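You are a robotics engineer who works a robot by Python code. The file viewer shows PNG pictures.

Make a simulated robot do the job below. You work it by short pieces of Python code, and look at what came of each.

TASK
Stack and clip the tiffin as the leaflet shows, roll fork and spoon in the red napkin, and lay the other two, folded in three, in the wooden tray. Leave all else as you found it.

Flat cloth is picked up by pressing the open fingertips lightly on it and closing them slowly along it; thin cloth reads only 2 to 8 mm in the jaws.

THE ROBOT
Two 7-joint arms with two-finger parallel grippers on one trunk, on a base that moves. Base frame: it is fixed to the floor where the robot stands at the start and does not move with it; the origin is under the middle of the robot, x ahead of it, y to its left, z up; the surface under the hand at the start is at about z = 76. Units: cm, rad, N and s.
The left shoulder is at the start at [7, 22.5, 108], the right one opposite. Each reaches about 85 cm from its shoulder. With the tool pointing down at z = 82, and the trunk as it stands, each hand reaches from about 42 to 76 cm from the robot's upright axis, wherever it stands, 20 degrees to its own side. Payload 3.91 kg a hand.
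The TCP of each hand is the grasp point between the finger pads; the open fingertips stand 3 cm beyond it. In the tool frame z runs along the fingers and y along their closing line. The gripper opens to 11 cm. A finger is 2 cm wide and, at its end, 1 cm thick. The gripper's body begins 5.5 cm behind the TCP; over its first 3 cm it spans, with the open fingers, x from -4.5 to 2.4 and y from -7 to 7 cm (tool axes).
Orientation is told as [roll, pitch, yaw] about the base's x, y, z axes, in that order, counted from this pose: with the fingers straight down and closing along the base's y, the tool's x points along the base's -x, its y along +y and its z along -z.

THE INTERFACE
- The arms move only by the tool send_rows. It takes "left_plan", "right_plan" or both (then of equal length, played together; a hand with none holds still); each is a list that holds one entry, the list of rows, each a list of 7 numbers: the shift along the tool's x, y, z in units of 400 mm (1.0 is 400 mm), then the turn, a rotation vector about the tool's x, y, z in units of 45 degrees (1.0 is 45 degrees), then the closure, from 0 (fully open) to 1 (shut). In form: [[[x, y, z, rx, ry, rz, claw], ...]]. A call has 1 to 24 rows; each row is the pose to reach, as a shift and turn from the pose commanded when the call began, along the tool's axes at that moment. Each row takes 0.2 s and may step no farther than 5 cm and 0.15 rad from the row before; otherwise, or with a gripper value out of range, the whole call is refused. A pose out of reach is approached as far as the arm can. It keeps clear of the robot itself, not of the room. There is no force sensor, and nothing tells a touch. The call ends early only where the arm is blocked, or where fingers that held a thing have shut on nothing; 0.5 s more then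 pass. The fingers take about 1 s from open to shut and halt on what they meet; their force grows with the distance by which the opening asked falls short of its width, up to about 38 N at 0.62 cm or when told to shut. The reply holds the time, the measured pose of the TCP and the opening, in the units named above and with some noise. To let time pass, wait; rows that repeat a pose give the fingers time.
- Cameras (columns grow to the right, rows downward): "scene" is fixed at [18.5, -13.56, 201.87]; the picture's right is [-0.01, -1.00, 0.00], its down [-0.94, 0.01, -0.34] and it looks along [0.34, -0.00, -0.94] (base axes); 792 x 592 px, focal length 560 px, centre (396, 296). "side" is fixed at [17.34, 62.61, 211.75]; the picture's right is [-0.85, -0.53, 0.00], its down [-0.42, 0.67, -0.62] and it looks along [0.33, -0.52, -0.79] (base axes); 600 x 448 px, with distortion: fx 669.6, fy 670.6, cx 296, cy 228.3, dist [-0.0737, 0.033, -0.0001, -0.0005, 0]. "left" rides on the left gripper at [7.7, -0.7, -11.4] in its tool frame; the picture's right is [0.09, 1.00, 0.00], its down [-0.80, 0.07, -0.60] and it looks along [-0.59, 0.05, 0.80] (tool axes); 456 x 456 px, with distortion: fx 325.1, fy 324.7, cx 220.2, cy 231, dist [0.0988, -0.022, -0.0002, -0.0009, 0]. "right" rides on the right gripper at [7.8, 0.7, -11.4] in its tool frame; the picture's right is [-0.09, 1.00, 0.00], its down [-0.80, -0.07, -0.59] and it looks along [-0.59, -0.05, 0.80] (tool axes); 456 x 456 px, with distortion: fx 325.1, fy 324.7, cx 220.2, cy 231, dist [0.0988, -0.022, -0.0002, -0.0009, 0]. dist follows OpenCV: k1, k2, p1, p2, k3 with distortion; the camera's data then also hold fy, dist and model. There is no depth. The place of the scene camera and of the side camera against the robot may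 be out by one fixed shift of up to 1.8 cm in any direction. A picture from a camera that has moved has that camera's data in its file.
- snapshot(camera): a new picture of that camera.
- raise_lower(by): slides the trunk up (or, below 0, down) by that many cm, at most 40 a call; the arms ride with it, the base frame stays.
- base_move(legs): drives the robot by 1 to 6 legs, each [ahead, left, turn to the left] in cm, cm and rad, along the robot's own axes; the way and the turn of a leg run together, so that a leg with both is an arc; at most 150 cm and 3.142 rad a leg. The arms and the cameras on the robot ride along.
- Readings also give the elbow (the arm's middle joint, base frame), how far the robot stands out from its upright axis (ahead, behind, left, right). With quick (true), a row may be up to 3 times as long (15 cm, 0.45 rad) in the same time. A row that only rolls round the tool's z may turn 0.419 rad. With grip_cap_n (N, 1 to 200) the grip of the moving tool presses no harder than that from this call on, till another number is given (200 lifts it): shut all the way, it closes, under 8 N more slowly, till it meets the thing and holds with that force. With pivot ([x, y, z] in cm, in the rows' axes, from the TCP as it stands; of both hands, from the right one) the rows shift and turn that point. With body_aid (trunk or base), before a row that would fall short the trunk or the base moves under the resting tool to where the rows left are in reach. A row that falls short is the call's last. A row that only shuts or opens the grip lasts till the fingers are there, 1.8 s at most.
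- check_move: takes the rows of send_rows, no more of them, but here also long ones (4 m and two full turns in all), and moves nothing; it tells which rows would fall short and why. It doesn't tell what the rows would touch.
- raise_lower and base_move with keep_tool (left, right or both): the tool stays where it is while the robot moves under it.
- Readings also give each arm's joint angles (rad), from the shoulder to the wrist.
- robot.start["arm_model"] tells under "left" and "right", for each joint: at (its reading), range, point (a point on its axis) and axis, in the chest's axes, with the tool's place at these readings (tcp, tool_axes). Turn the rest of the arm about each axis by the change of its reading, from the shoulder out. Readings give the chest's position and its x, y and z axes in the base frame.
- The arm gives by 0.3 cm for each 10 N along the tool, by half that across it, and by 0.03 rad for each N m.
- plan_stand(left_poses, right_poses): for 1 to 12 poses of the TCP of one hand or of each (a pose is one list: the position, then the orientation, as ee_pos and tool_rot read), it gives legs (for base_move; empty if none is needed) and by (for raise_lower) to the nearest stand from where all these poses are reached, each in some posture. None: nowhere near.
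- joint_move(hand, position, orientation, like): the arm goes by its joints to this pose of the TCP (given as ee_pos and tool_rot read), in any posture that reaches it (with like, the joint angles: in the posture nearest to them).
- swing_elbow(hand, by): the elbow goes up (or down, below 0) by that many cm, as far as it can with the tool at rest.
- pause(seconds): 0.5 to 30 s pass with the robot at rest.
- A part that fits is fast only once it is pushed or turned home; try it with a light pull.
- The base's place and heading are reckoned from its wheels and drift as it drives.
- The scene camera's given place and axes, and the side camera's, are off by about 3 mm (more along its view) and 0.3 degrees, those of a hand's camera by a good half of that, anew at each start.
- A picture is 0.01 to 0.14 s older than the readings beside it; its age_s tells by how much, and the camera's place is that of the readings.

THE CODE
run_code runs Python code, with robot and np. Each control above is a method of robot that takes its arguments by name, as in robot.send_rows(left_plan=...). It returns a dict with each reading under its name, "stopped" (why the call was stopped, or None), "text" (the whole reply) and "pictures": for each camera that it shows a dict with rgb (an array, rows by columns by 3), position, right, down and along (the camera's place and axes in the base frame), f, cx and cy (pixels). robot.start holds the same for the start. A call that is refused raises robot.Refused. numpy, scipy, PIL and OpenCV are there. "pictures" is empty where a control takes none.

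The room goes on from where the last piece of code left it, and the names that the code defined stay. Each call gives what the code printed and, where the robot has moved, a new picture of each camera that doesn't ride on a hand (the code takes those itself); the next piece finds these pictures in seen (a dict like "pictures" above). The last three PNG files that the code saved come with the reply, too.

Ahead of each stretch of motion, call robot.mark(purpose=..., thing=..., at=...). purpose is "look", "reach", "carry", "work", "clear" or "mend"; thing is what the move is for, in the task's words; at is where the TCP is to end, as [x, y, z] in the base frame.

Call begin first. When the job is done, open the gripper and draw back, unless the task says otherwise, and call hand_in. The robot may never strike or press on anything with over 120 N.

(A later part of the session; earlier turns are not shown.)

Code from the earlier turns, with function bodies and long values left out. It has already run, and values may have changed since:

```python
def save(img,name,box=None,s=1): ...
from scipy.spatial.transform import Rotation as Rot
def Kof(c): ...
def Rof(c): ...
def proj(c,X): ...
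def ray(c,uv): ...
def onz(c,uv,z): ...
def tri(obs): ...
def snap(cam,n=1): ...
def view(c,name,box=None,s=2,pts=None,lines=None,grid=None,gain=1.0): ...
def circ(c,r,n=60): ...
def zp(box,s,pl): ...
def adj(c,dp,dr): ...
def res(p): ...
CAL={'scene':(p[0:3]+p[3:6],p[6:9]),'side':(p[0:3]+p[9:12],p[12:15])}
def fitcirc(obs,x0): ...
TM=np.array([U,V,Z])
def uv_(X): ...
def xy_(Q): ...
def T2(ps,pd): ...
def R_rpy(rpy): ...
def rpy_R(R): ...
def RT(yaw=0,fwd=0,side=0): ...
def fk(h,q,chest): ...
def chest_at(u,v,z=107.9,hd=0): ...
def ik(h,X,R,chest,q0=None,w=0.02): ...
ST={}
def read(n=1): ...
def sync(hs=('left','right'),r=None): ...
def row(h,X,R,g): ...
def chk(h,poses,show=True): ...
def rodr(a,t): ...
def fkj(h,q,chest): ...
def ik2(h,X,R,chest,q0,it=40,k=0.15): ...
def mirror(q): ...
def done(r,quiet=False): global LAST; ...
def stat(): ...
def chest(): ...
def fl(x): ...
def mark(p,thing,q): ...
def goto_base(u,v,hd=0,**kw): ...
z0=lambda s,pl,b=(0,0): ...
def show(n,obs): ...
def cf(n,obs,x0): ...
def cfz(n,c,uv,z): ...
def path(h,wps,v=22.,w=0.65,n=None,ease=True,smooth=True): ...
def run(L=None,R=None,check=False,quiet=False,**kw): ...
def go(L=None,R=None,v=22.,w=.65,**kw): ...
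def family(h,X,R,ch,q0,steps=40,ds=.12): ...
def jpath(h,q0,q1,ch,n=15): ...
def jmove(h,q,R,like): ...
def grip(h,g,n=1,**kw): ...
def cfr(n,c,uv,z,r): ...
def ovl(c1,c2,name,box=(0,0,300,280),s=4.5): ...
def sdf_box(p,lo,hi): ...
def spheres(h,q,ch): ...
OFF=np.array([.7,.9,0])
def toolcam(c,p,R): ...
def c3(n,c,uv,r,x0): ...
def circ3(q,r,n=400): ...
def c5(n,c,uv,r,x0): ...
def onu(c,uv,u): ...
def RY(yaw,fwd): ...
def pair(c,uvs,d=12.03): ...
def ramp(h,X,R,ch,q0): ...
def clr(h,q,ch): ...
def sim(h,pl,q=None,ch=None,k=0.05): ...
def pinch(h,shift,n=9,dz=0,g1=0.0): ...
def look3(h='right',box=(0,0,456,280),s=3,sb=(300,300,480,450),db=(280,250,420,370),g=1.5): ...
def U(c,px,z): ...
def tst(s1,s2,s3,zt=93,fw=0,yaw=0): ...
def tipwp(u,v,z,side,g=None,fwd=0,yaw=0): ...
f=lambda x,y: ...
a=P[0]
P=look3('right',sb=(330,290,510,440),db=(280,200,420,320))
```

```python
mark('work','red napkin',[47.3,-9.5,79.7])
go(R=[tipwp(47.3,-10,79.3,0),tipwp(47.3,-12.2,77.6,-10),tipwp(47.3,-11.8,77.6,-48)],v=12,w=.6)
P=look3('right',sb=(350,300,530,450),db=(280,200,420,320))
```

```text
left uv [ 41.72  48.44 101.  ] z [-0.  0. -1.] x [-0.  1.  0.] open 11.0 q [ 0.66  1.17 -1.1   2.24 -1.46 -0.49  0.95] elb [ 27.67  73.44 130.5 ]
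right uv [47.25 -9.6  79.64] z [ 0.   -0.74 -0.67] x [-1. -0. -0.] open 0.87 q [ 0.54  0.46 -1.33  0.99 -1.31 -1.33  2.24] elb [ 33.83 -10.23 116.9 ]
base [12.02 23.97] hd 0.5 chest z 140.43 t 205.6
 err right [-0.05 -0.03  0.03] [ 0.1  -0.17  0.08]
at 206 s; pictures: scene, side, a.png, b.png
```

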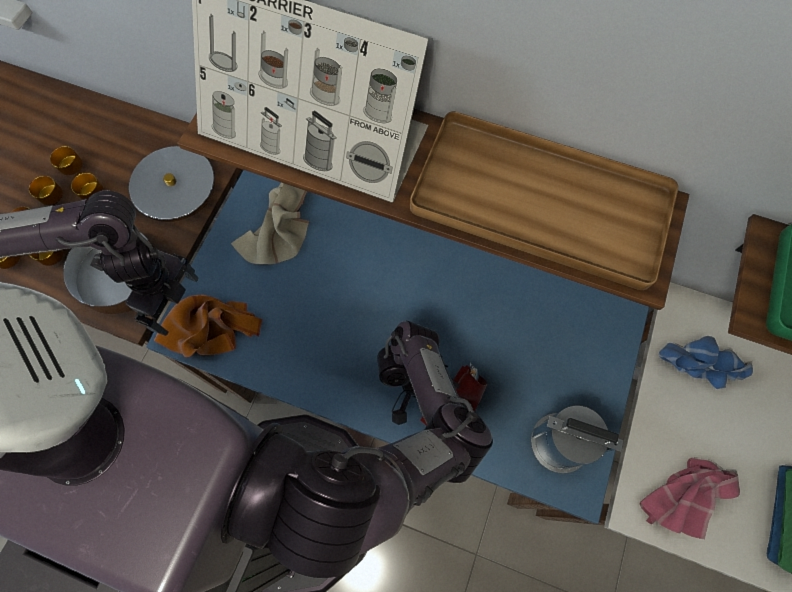

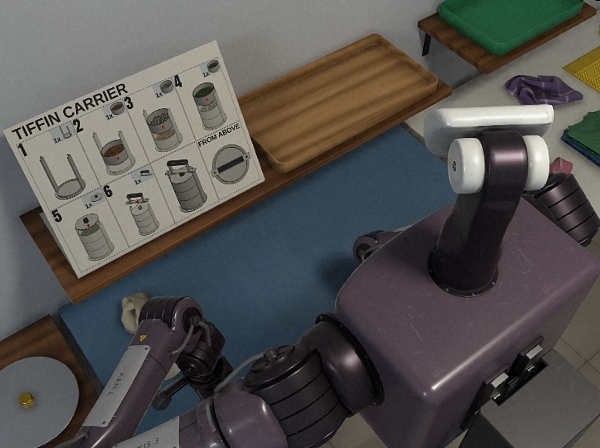

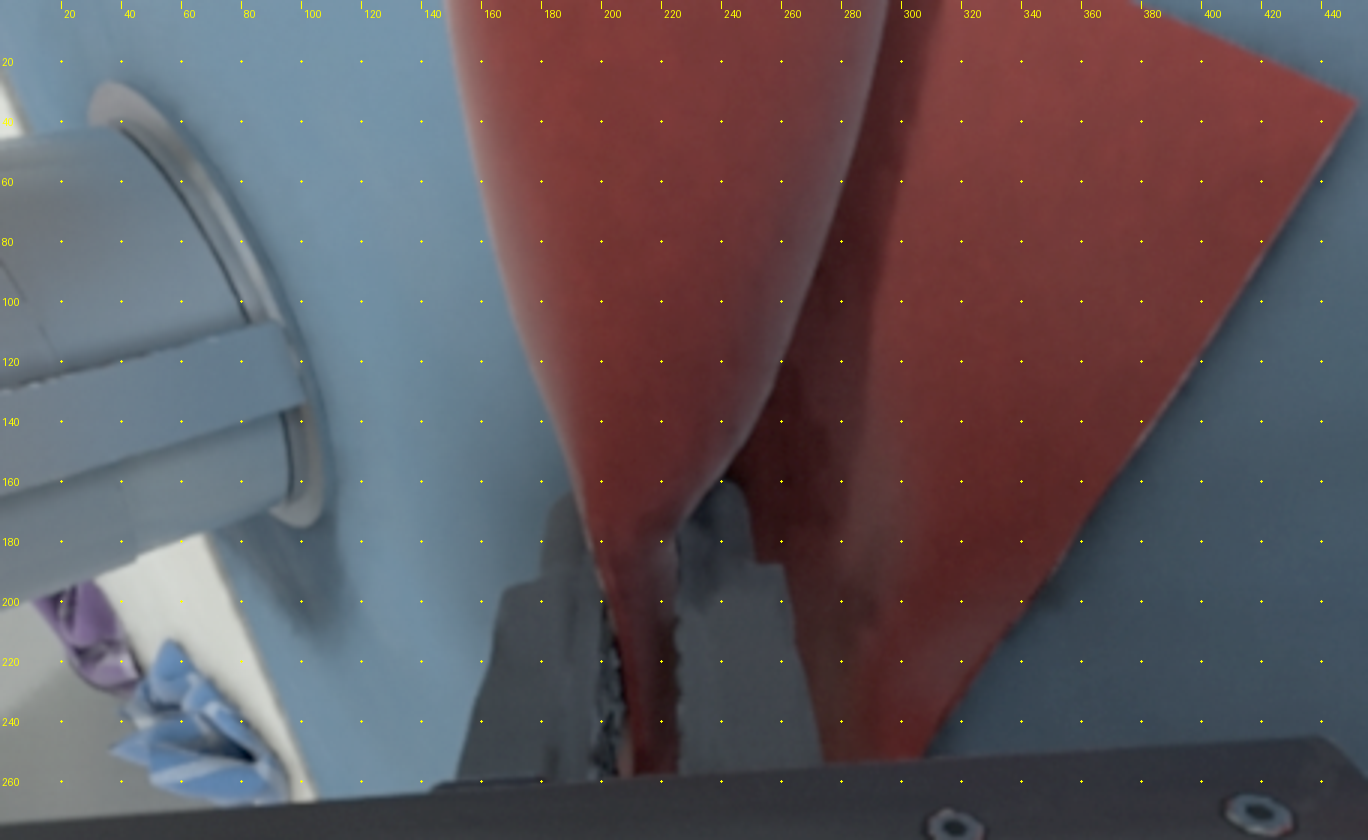

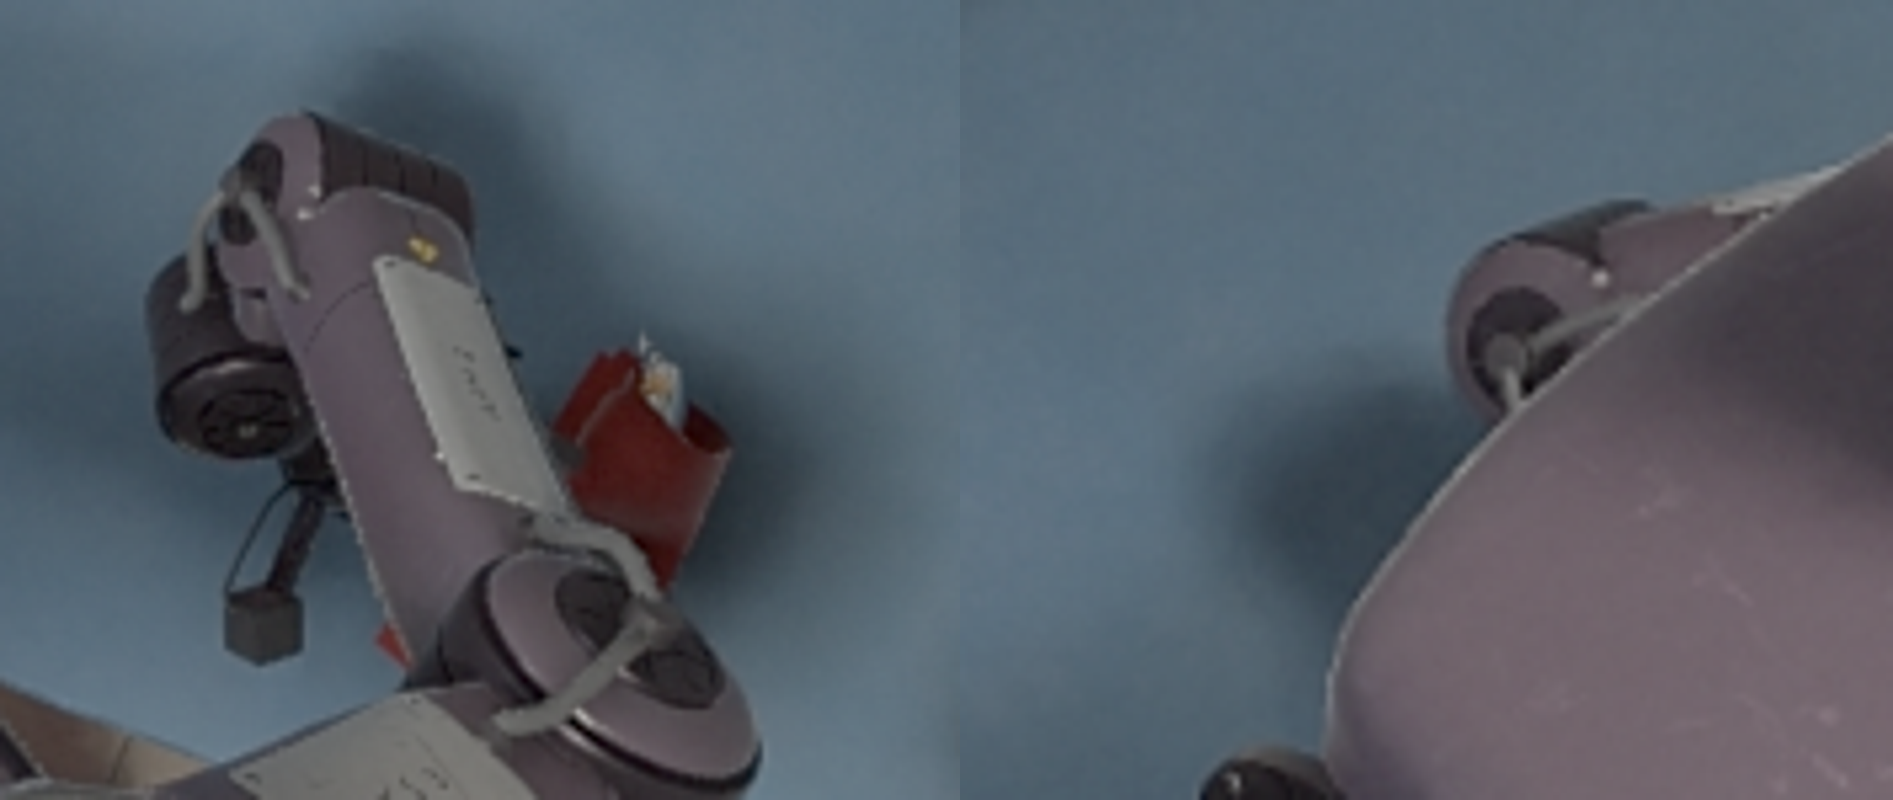

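```python
mark('clear','red napkin',[47,-6,91])
pl=[(xy_(tipwp(47.3,-12.2,78.0,-48)[0]),RT(0,0,-48),2.0),(xy_(tipwp(47.3,-12.4,78.4,-48)[0]),RT(0,0,-48),3.0)]
old=dict(ST['right']); ST['right'].update(p=pl[-1][0],g=3.0)
pl+=path('right',[tipwp(47.3,-8,80.0,-48,3.0),tipwp(47.3,-3.5,83,-42,3.0),tipwp(47,-3,87,-20,6),([46.5,-6,92],RT(0,0,0),9.0)],v=12)
ST['right'].update(old)
run(None,pl,grip_cap_n=200)
P=look3('right',sb=(350,300,530,450),db=(280,200,420,320))
```

```text
left uv [ 41.73  48.5  100.98] z [-0.  0. -1.] x [-0.  1.  0.] open 11.0 q [ 0.67  1.17 -1.1   2.24 -1.46 -0.49  0.95] elb [ 27.71  73.34 130.5 ]
right uv [46.44 -6.04 92.  ] z [ 0. -0. -1.] x [-1.  0. -0.] open 8.96 q [-0.28 -0.15  0.4   1.94 -0.5  -1.62  0.08] elb [ 12.53   5.03 111.4 ]
base [12.02 23.97] hd 0.5 chest z 140.47 t 210.3
 err right [-0.06 -0.04  0.  ] [-0.17 -0.23 -0.15]
at 210 s; pictures: scene, side, a.png, b.png
```

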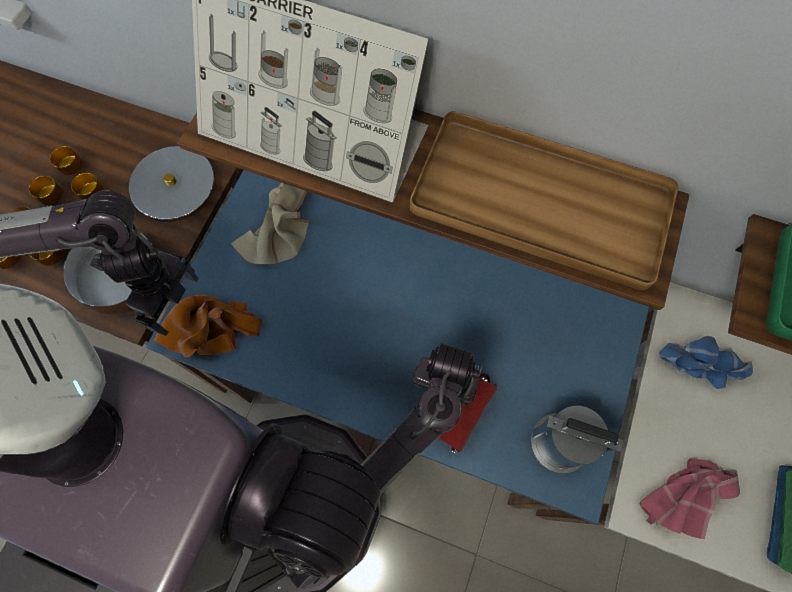

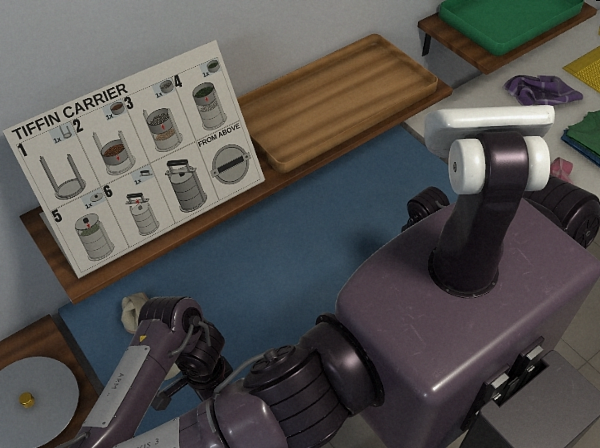

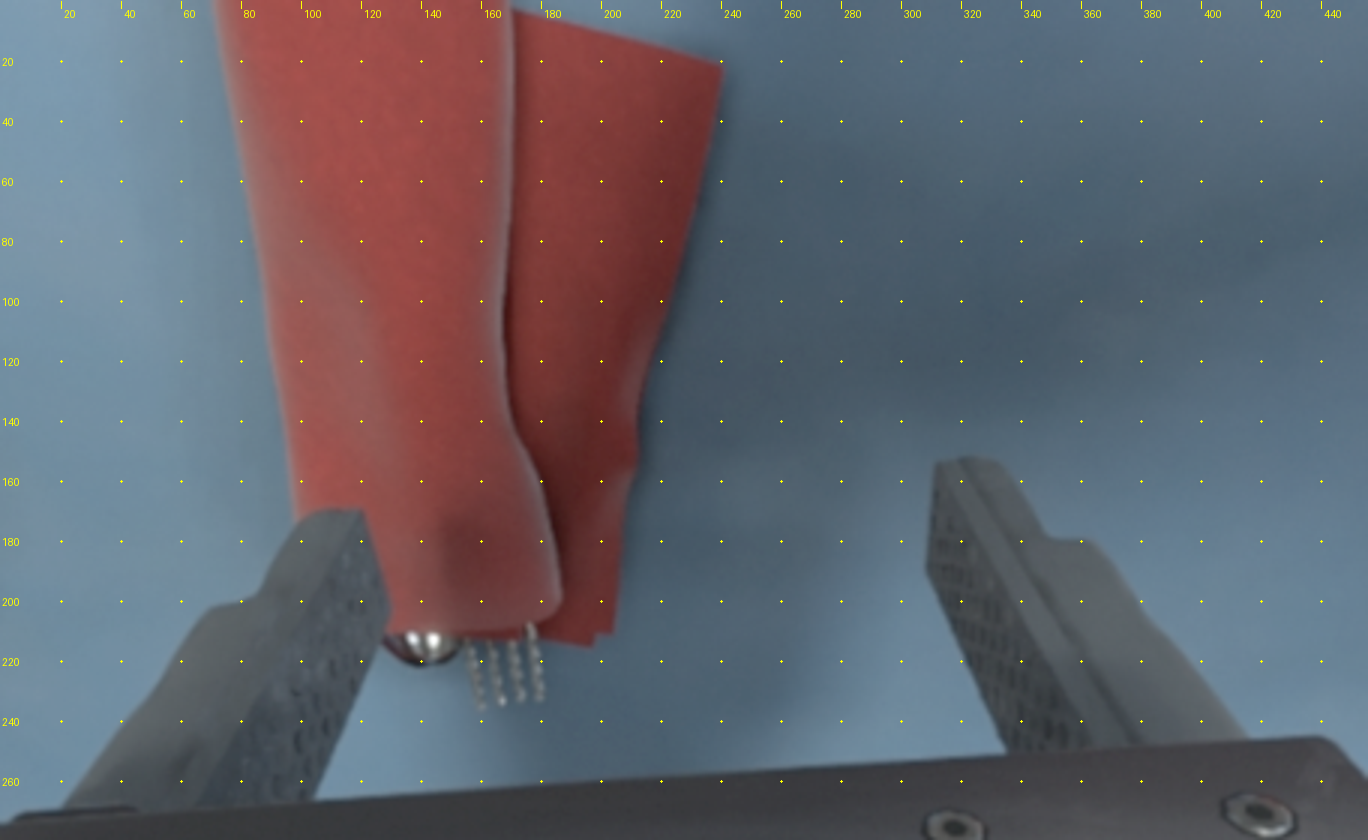

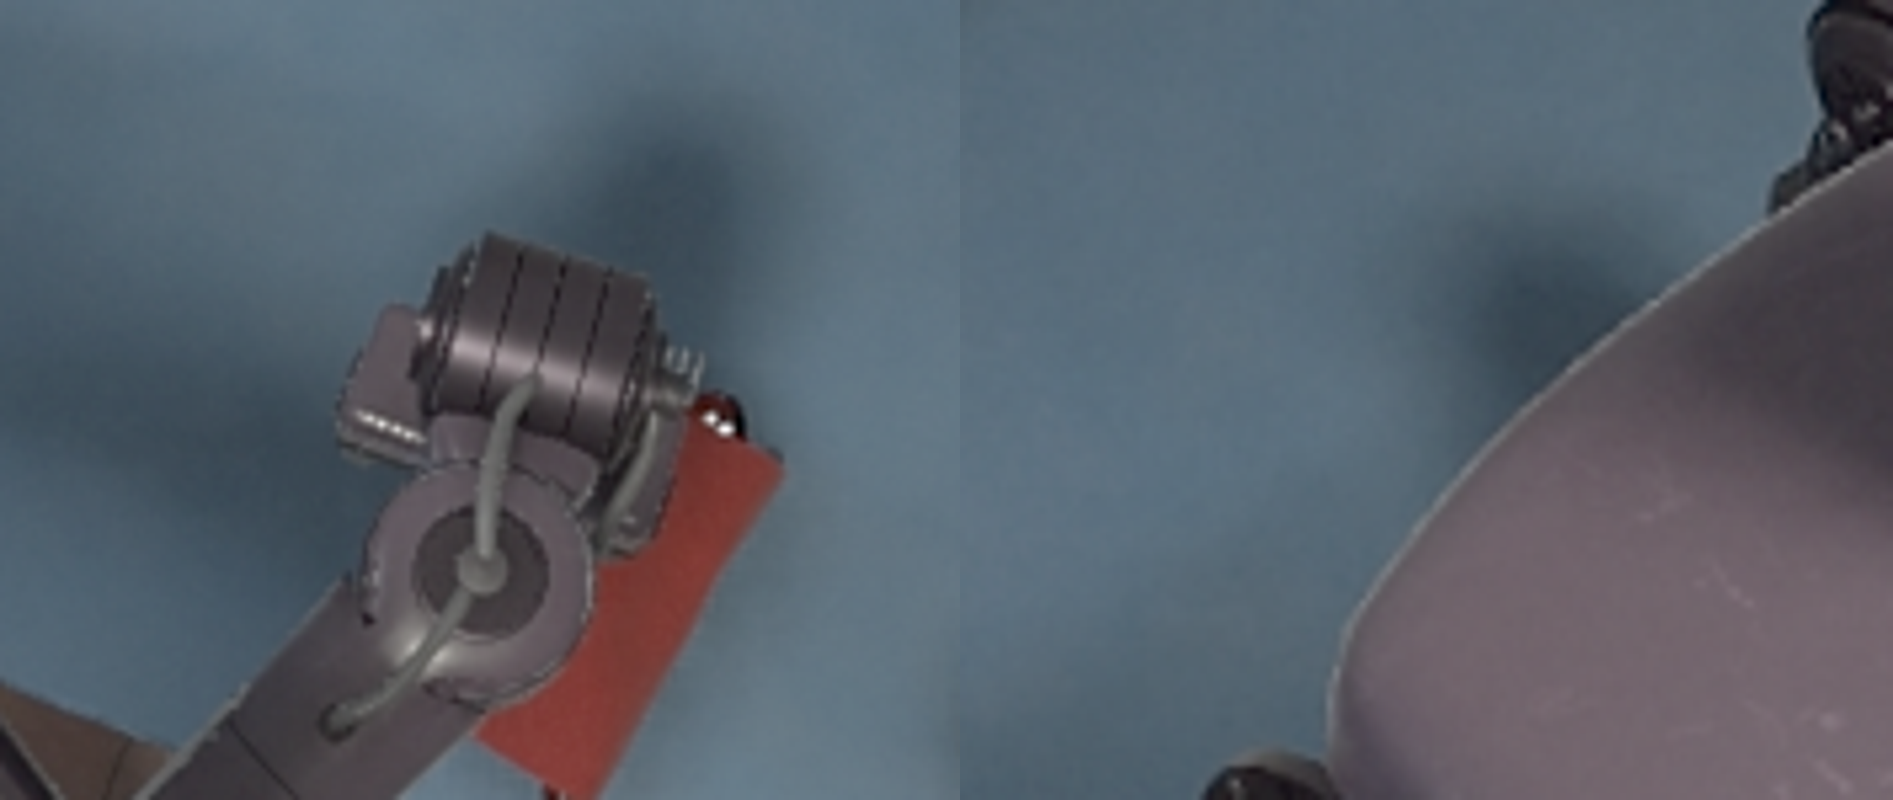

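```python
a=snap('right',10)
print('right side',U(a,[(71,0),(82,60),(92,125),(98,170)],77.6))
print('left side',U(a,[(170,0),(170,60),(167,115),(178,155),(187,200)],77.8))
print('tail',U(a,[(171,4),(241,22),(226,80),(212,135),(204,210),(198,215)],76.4))
print('far end',U(a,[(130,210),(180,206)],78.5),'spoon',U(a,[(140,221)],77),'tines',U(a,[(160,236),(179,233)],77))
sc=adj(snap('scene',10),*CAL['scene']); view(sc,'a.png',(420,360,510,465),10,gain=1.6,grid=10)
print(U(sc,[(454,451),(460,450),(496,386),(485,376),(478,366)],77.2)+OFF)
```

```text
right side [[ 39.01 -14.79  77.6 ]
 [ 42.23 -15.33  77.6 ]
 [ 46.63 -16.2   77.6 ]
 [ 50.41 -16.99  77.6 ]]
left side [[ 39.43  -8.58  77.8 ]
 [ 42.62  -9.22  77.8 ]
 [ 46.24 -10.17  77.8 ]
 [ 49.52  -9.89  77.8 ]
 [ 53.91  -9.82  77.8 ]]
tail [[39.68 -8.74 76.4 ]
 [41.05 -4.14 76.4 ]
 [44.5  -5.45 76.4 ]
 [48.59 -6.97 76.4 ]
 [56.03 -8.57 76.4 ]
 [56.57 -9.24 76.4 ]]
far end [[ 54.11 -15.01  78.5 ]
 [ 54.07 -10.42  78.5 ]] spoon [[ 56.39 -14.95  77.  ]] tines [[ 58.42 -13.37  77.  ]
 [ 58.21 -11.37  77.  ]]
[[ 37.65 -13.05  77.2 ]
 [ 38.31 -14.2   77.2 ]
 [ 54.44 -17.36  77.2 ]
 [ 55.74 -14.35  77.2 ]
 [ 57.38 -12.15  77.2 ]]
at 210 s; pictures: a.png
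```

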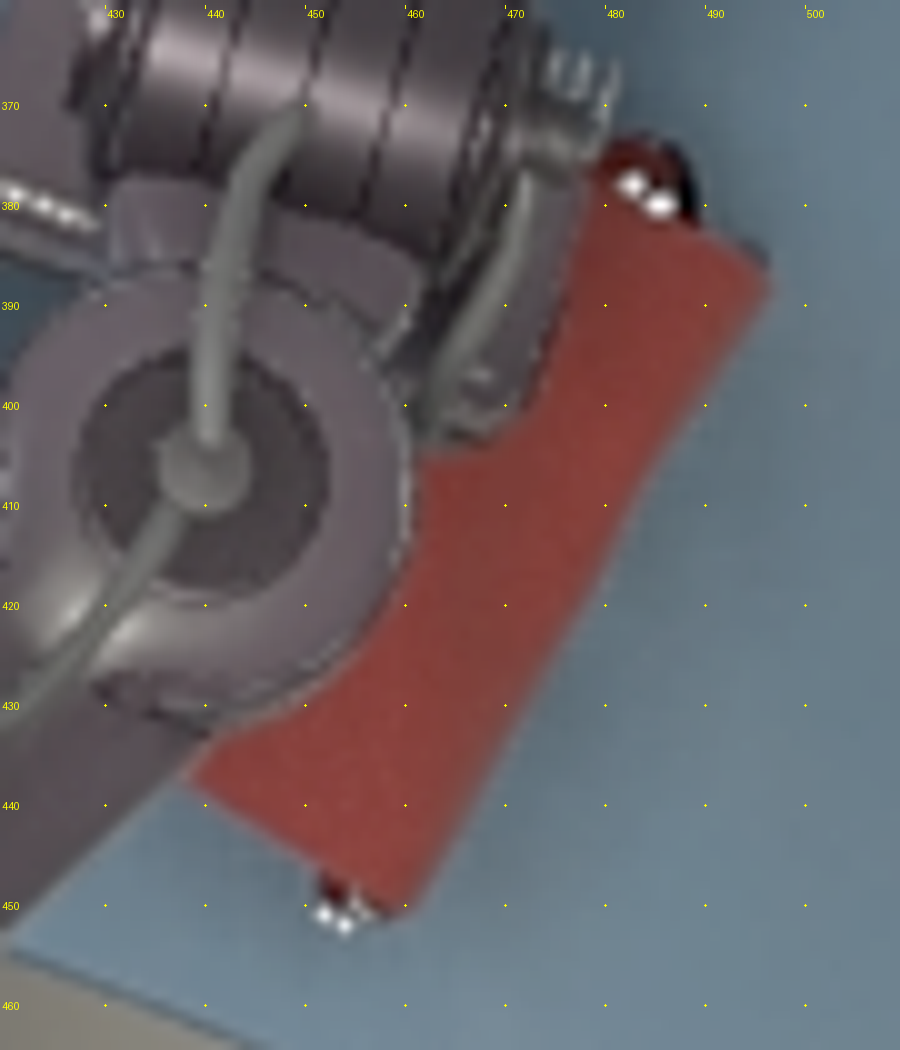

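```python
Y=-8
def tipy(u,v,z,side,g=None,yaw=Y):
    R=TM.T@Rot.from_euler('z',yaw,degrees=True).as_matrix()@TM@RT(0,0,side); return (np.array([u,v,z])-3*uv_(R[:,2]),R,g)
wA=[tipy(45.8,-12.4,83,3,8.2),tipy(45.8,-12.9,76.55,5,8.2)]
wB=[tipy(45.8,-13.2,77.6,-10),tipy(45.7,-13.8,77.7,-52)]
wC=[tipy(46.2,-10,80.0,-52,3.0),tipy(46.8,-5.5,83,-45,3.0),tipwp(46.5,-5,87,-20,6),([46,-8,92],RT(0,0,0),9.0)]
pl=path('right',wA+wB+wC,v=12); S=sim('right',pl); print(min(s[3][1] for s in S),max(s[1] for s in S)); r=run(None,pl,check=True)
```

```text
5.2 0.0
26 rows: every row is in reach
at 210 s; pictures: scene, side
```

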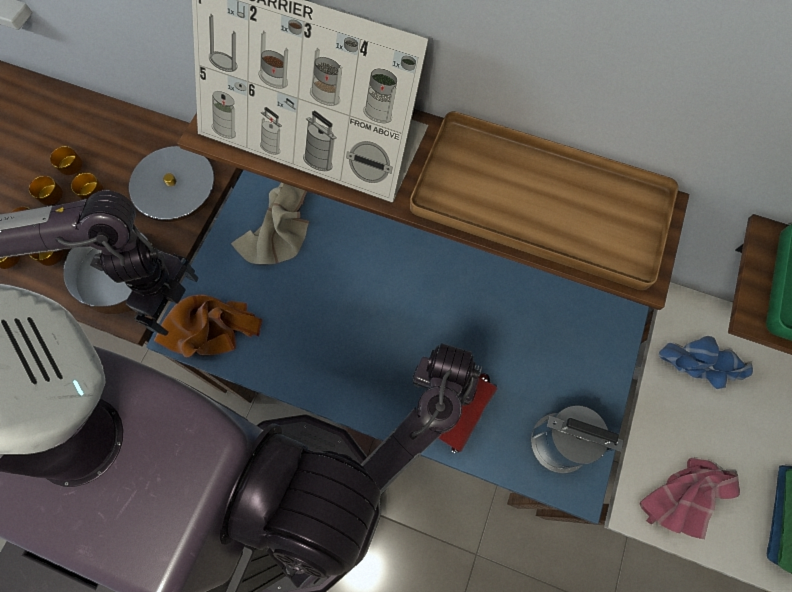

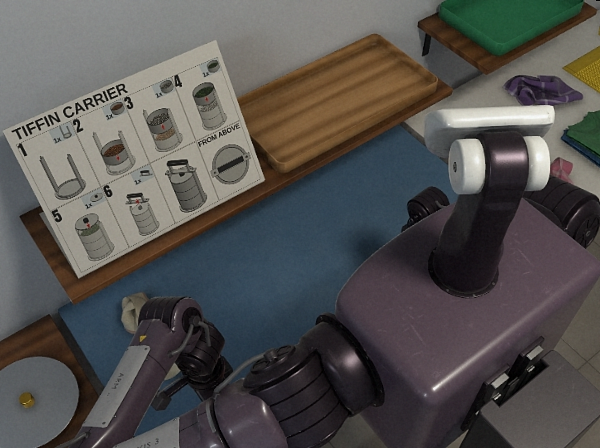

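```python
mark('reach','red napkin',wA[-1][0])
go(R=wA,v=16,quiet=True)
a0=snap('right',3)
s=ST['right']
run(None,[(s['p'],s['R'],g) for g in (5.0,0)],grip_cap_n=20)
P=look3('right',sb=(380,320,560,470),db=(280,200,420,320))
view(a0,'c.png',(0,0,456,280),2,gain=1.5)
```

```text
left uv [ 41.72  48.49 100.98] z [-0.  0. -1.] x [-0.  1.  0.] open 11.0 q [ 0.67  1.17 -1.1   2.24 -1.46 -0.49  0.95] elb [ 27.71  73.34 130.5 ]
right uv [ 45.73 -13.24  79.64] z [ 0.01  0.09 -1.  ] x [-0.99  0.14  0.  ] open 0.88 q [-0.14 -0.06  0.62  1.44 -0.44 -1.3  -0.05] elb [ 16.47   2.04 110.6 ]
base [12.02 23.97] hd 0.5 chest z 140.47 t 216.1
 err right [-0.04 -0.08  0.1 ] [-0.07  0.01 -0.06]
at 216 s; pictures: scene, side, a.png, b.png, c.png
```

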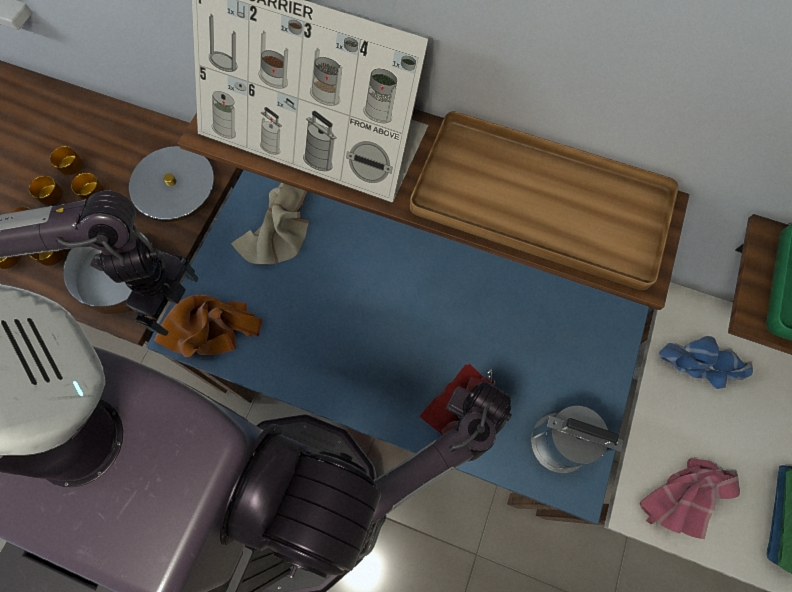

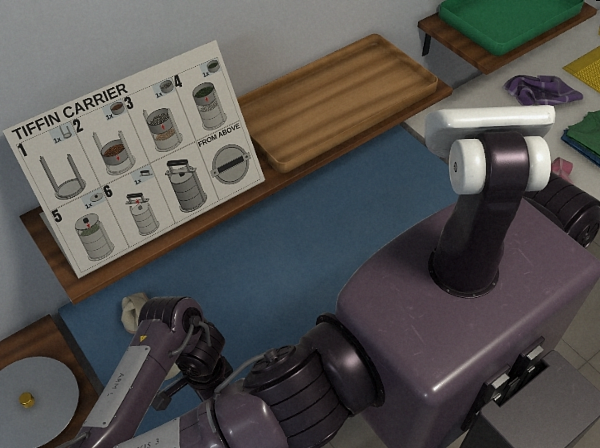

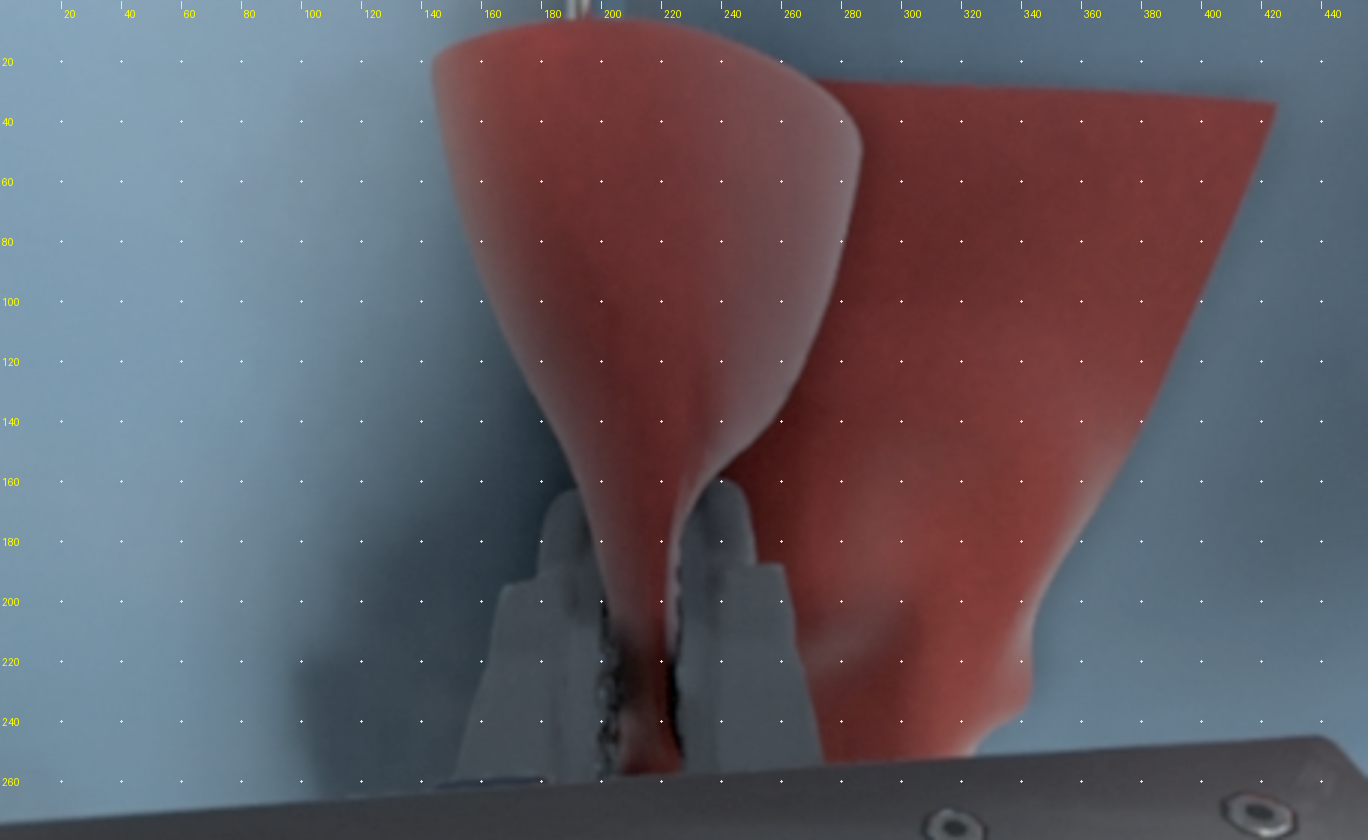

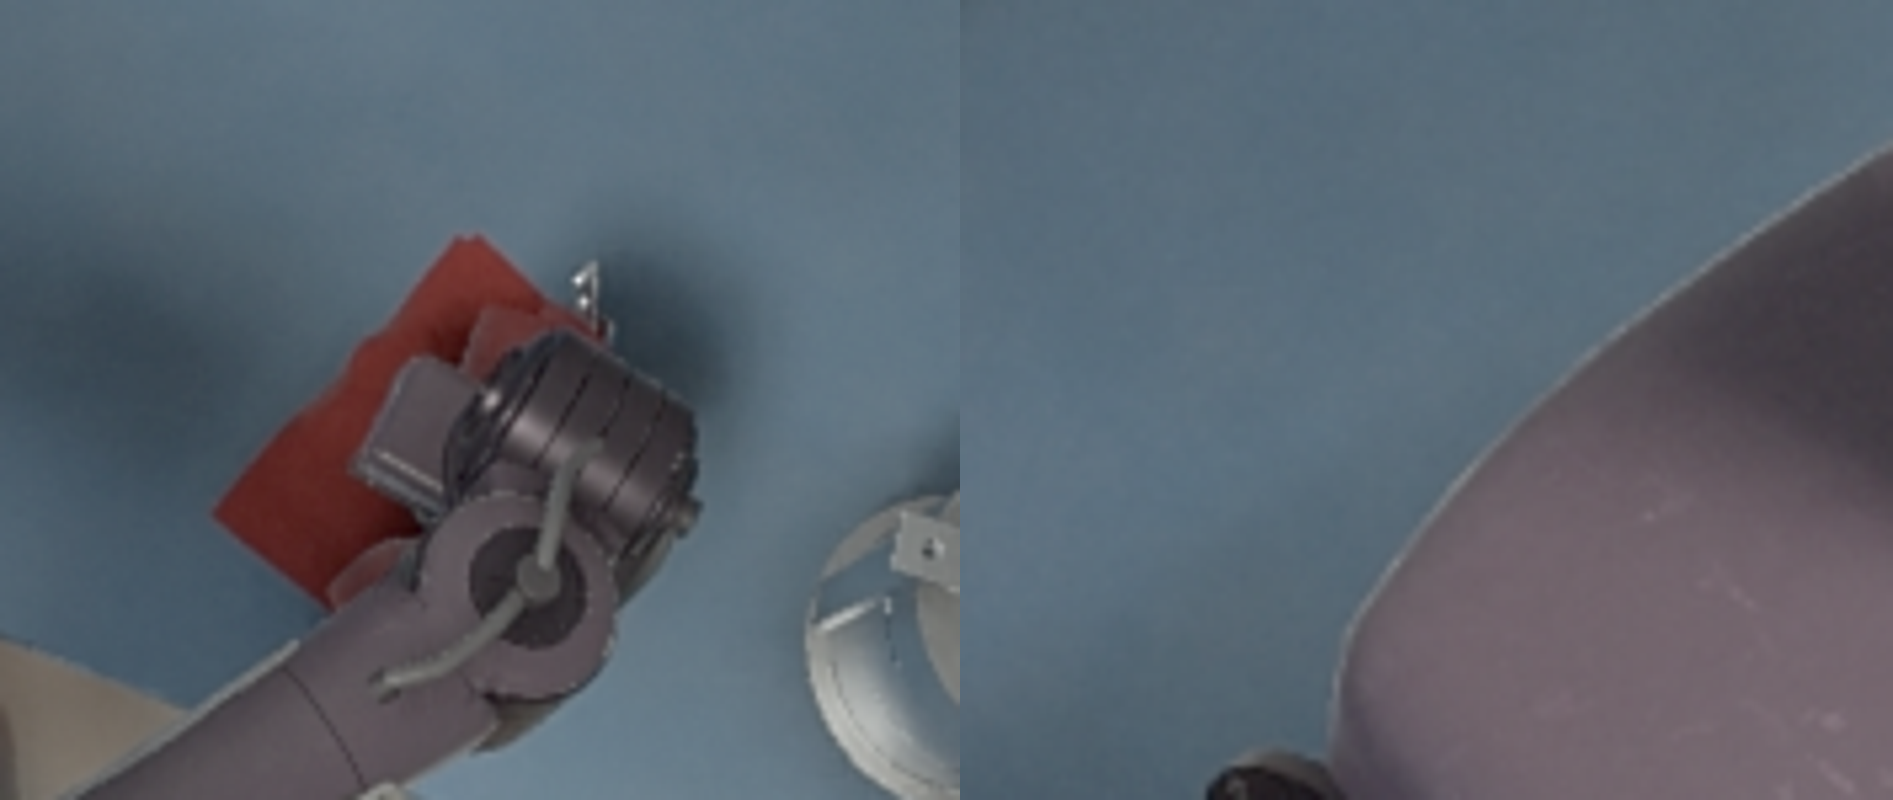

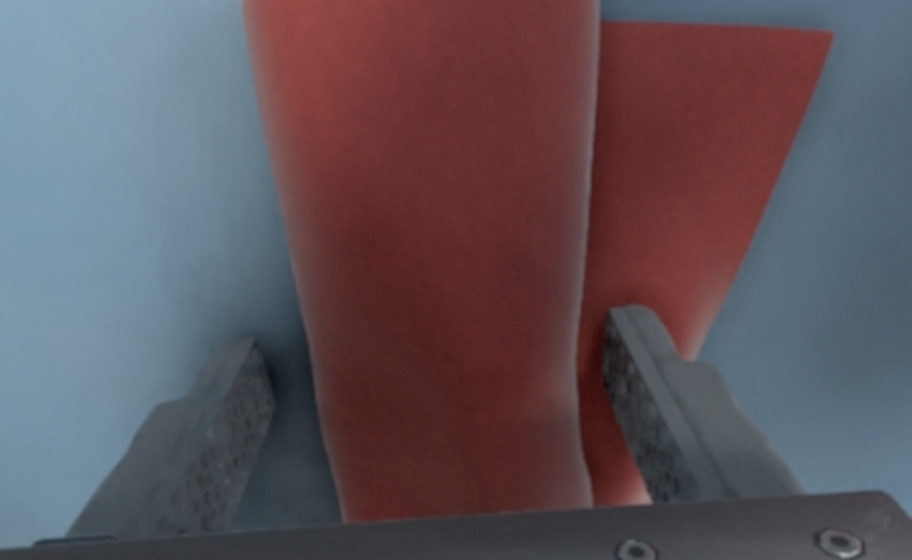

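```python
wB=[tipy(45.8,-12.8,77.4,-12),tipy(45.9,-12.0,78.1,-57)]
mark('work','red napkin',wB[-1][0])
r=go(R=wB+[tipy(46.3,-8.5,79.6,-56),tipy(46.8,-4.5,82,-48)],check=True)
if 'every row' in r['text']:
    go(R=wB,v=12,w=.6,quiet=True)
    a1=snap('right',3)
    mark('clear','red napkin',[46,-6,92])
    q1=tipy(45.85,-12.2,78.5,-57); q2=tipy(45.85,-12.3,78.9,-57)
    pl=[(xy_(q1[0]),q1[1],1.9),(xy_(q2[0]),q2[1],2.7)]
    old=dict(ST['right']); ST['right'].update(p=pl[-1][0],g=2.7)
    pl+=path('right',[tipy(46.3,-8,79.5,-56,2.7),tipy(46.8,-3.5,81.5,-48,2.8),tipwp(46.5,-2,86,-22,6),([46,-5,92],RT(0,0,0),9.0)],v=12)
    ST['right'].update(old)
    run(None,pl,grip_cap_n=200)
    P=look3('right',sb=(380,320,560,470),db=(280,200,420,320))
    view(a1,'c.png',(0,0,456,280),2,gain=1.5)
```

```text
12 rows: every row is in reach
left uv [ 41.77  48.49 100.97] z [ 0.  0. -1.] x [-0.  1.  0.] open 11.0 q [ 0.67  1.17 -1.1   2.24 -1.46 -0.49  0.95] elb [ 27.71  73.34 130.5 ]
right uv [45.93 -5.02 92.  ] z [ 0. -0. -1.] x [-1. -0. -0.] open 8.96 q [-0.35 -0.04  0.14  1.97  0.31 -1.61 -0.45] elb [ 10.6    2.26 111.7 ]
base [12.02 23.97] hd 0.5 chest z 140.47 t 222.5
 err right [-0.07 -0.02  0.  ] [-0.11 -0.    0.13]
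at 222 s; pictures: scene, side, a.png, b.png, c.png
```

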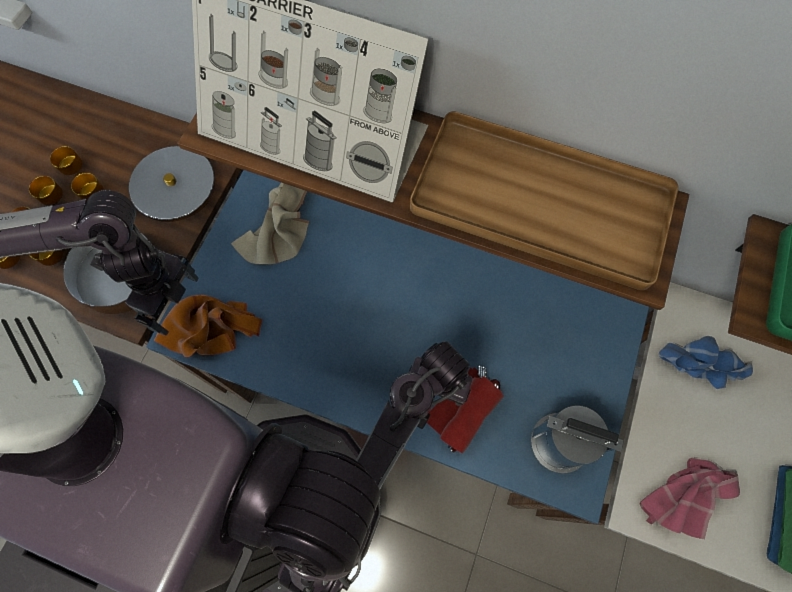

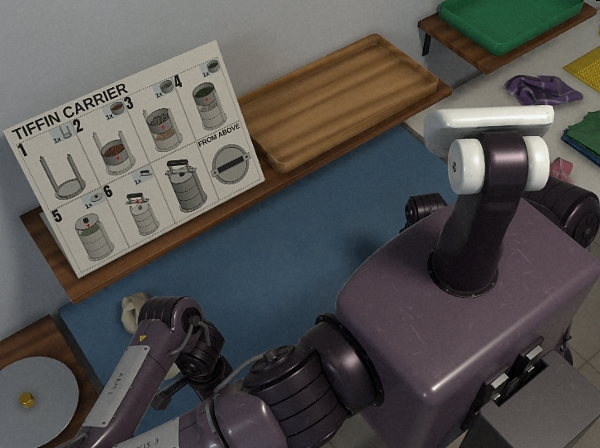

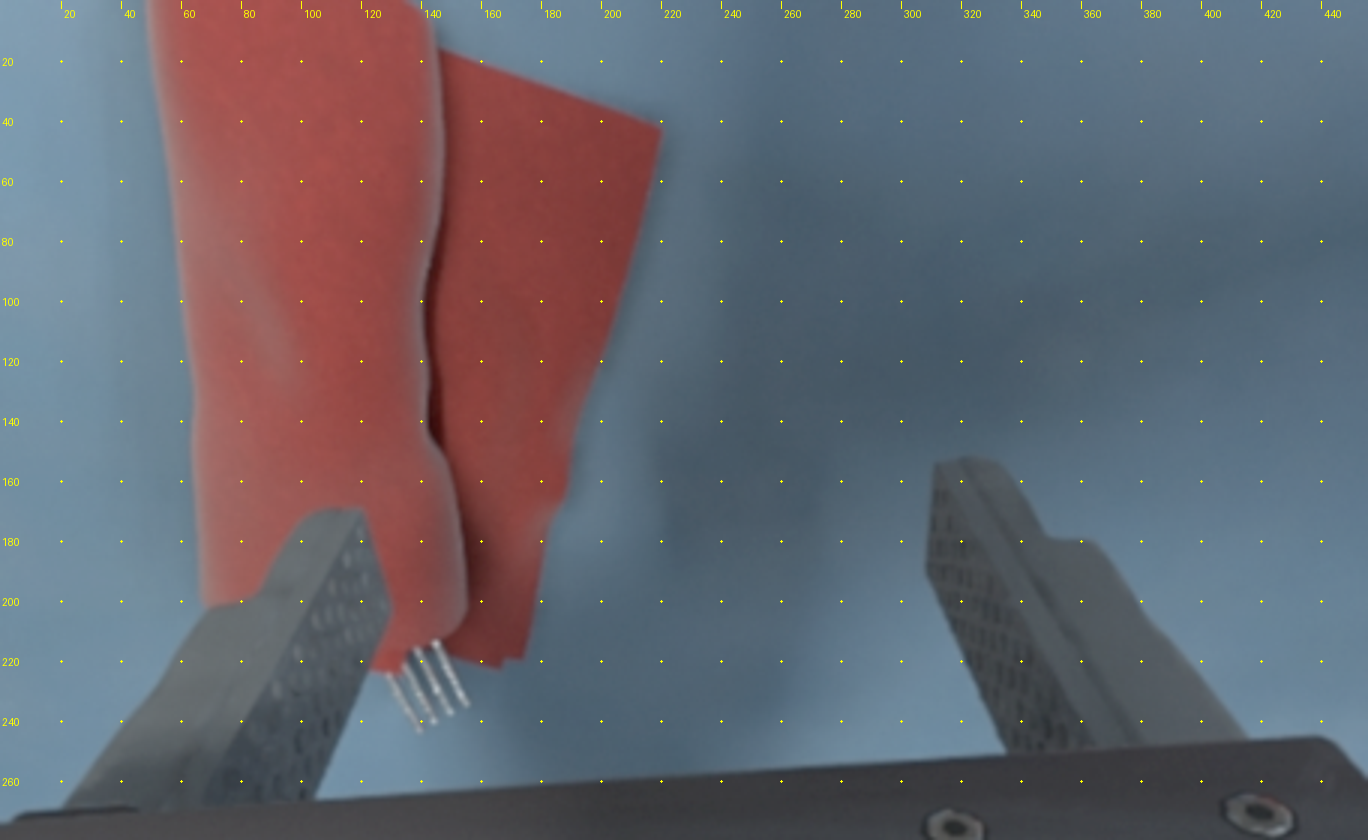

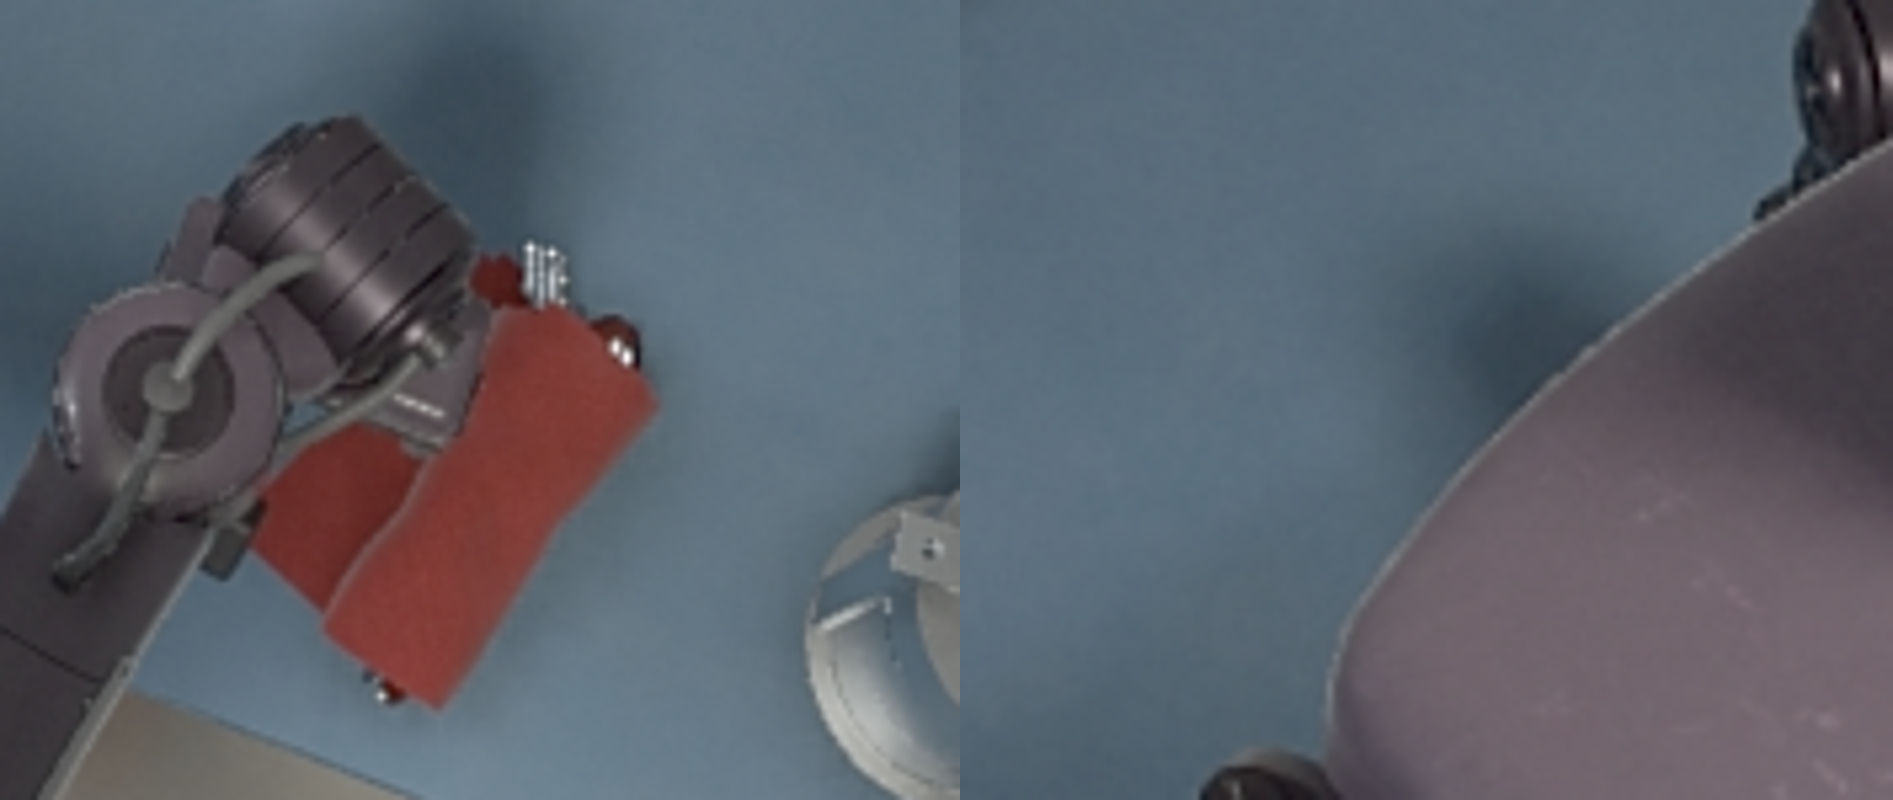

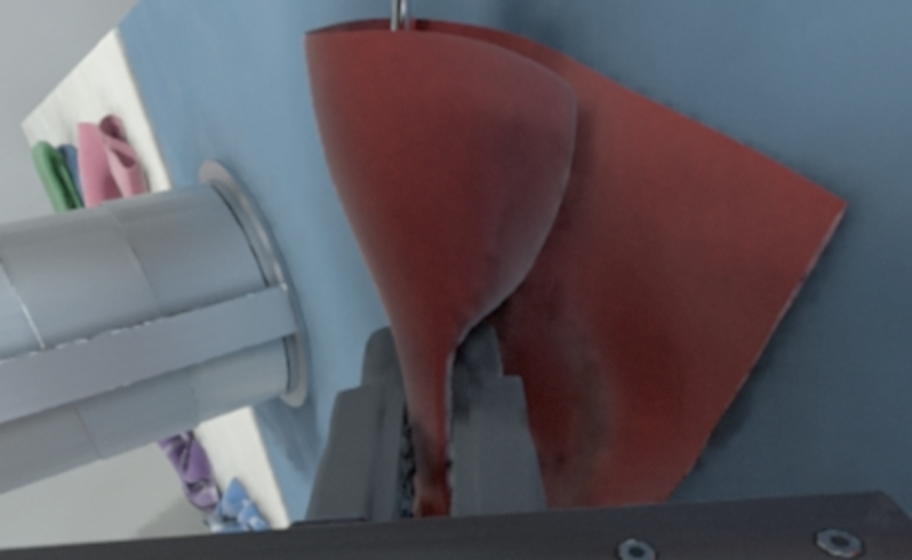

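```python
a=snap('right',10); sc=adj(snap('scene',10),*CAL['scene'])
print('right side',U(a,[(49,0),(56,60),(63,120),(64,160),(66,200)],77.4))
print('left side',U(a,[(143,15),(147,55),(141,105),(143,145),(151,165),(155,200)],77.6))
print('tail',U(a,[(146,16),(220,42),(205,100),(190,145),(174,219),(166,222)],76.4))
print('tines',U(a,[(139,243),(155,235)],77))
f=lambda x,y:(380+x/5.333-.5,320+y/5.333-.5)
print('scene corners',U(sc,[f(325,630),f(440,712),f(658,405),f(500,312),f(560,520),f(420,470)],77.6)+OFF)
print('cutlery',U(sc,[f(372,680),f(387,695),f(622,320),f(535,245)],77)+OFF)
sc2=dict(sc); sc2['position']=sc['position']+xy_(OFF)
for nm,pa,ps in [('tine',(139,243),f(563,250)),('tail far',(166,222),f(510,257)),('near left',(140,4),f(325,630))]:
    X,e=tri([(a,pa),(sc2,ps)]); print(nm,uv_(X),e)
view(sc,'a.png',(415,355,515,465),9,gain=1.6,grid=10)
```

```text
right side [[ 38.45 -15.22  77.4 ]
 [ 41.67 -16.16  77.4 ]
 [ 45.68 -17.31  77.4 ]
 [ 48.91 -18.51  77.4 ]
 [ 52.73 -19.8   77.4 ]]
left side [[ 39.53  -9.49  77.6 ]
 [ 41.73  -9.76  77.6 ]
 [ 44.91 -10.98  77.6 ]
 [ 48.   -11.58  77.6 ]
 [ 49.78 -11.32  77.6 ]
 [ 53.24 -11.71  77.6 ]]
tail [[ 39.66  -9.54  76.4 ]
 [ 41.51  -4.67  76.4 ]
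 [ 45.24  -6.18  76.4 ]
 [ 48.76  -7.9   76.4 ]
 [ 56.29 -10.61  76.4 ]
 [ 56.59 -11.48  76.4 ]]
tines [[ 58.58 -14.59  77.  ]
 [ 57.69 -12.73  77.  ]]
scene corners [[ 39.23  -9.36  77.6 ]
 [ 37.82 -14.77  77.6 ]
 [ 52.86 -19.39  77.6 ]
 [ 54.26 -11.98  77.6 ]
 [ 46.86 -16.99  77.6 ]
 [ 46.76 -10.92  77.6 ]]
cutlery [[ 38.11 -11.82  77.  ]
 [ 37.76 -12.59  77.  ]
 [ 55.92 -16.97  77.  ]
 [ 57.71 -12.51  77.  ]]
tine [ 57.33 -13.74  78.78] [array([1.9, 0.8]), array([0.5, 0.7])]
tail far [ 57.25 -11.75  75.42] [array([-0.1, -0. ]), array([-0., -0.])]
near left [38.98 -9.27 79.12] [array([-0.3,  1.3]), array([-0.2,  0.2])]
at 222 s; pictures: a.png
```

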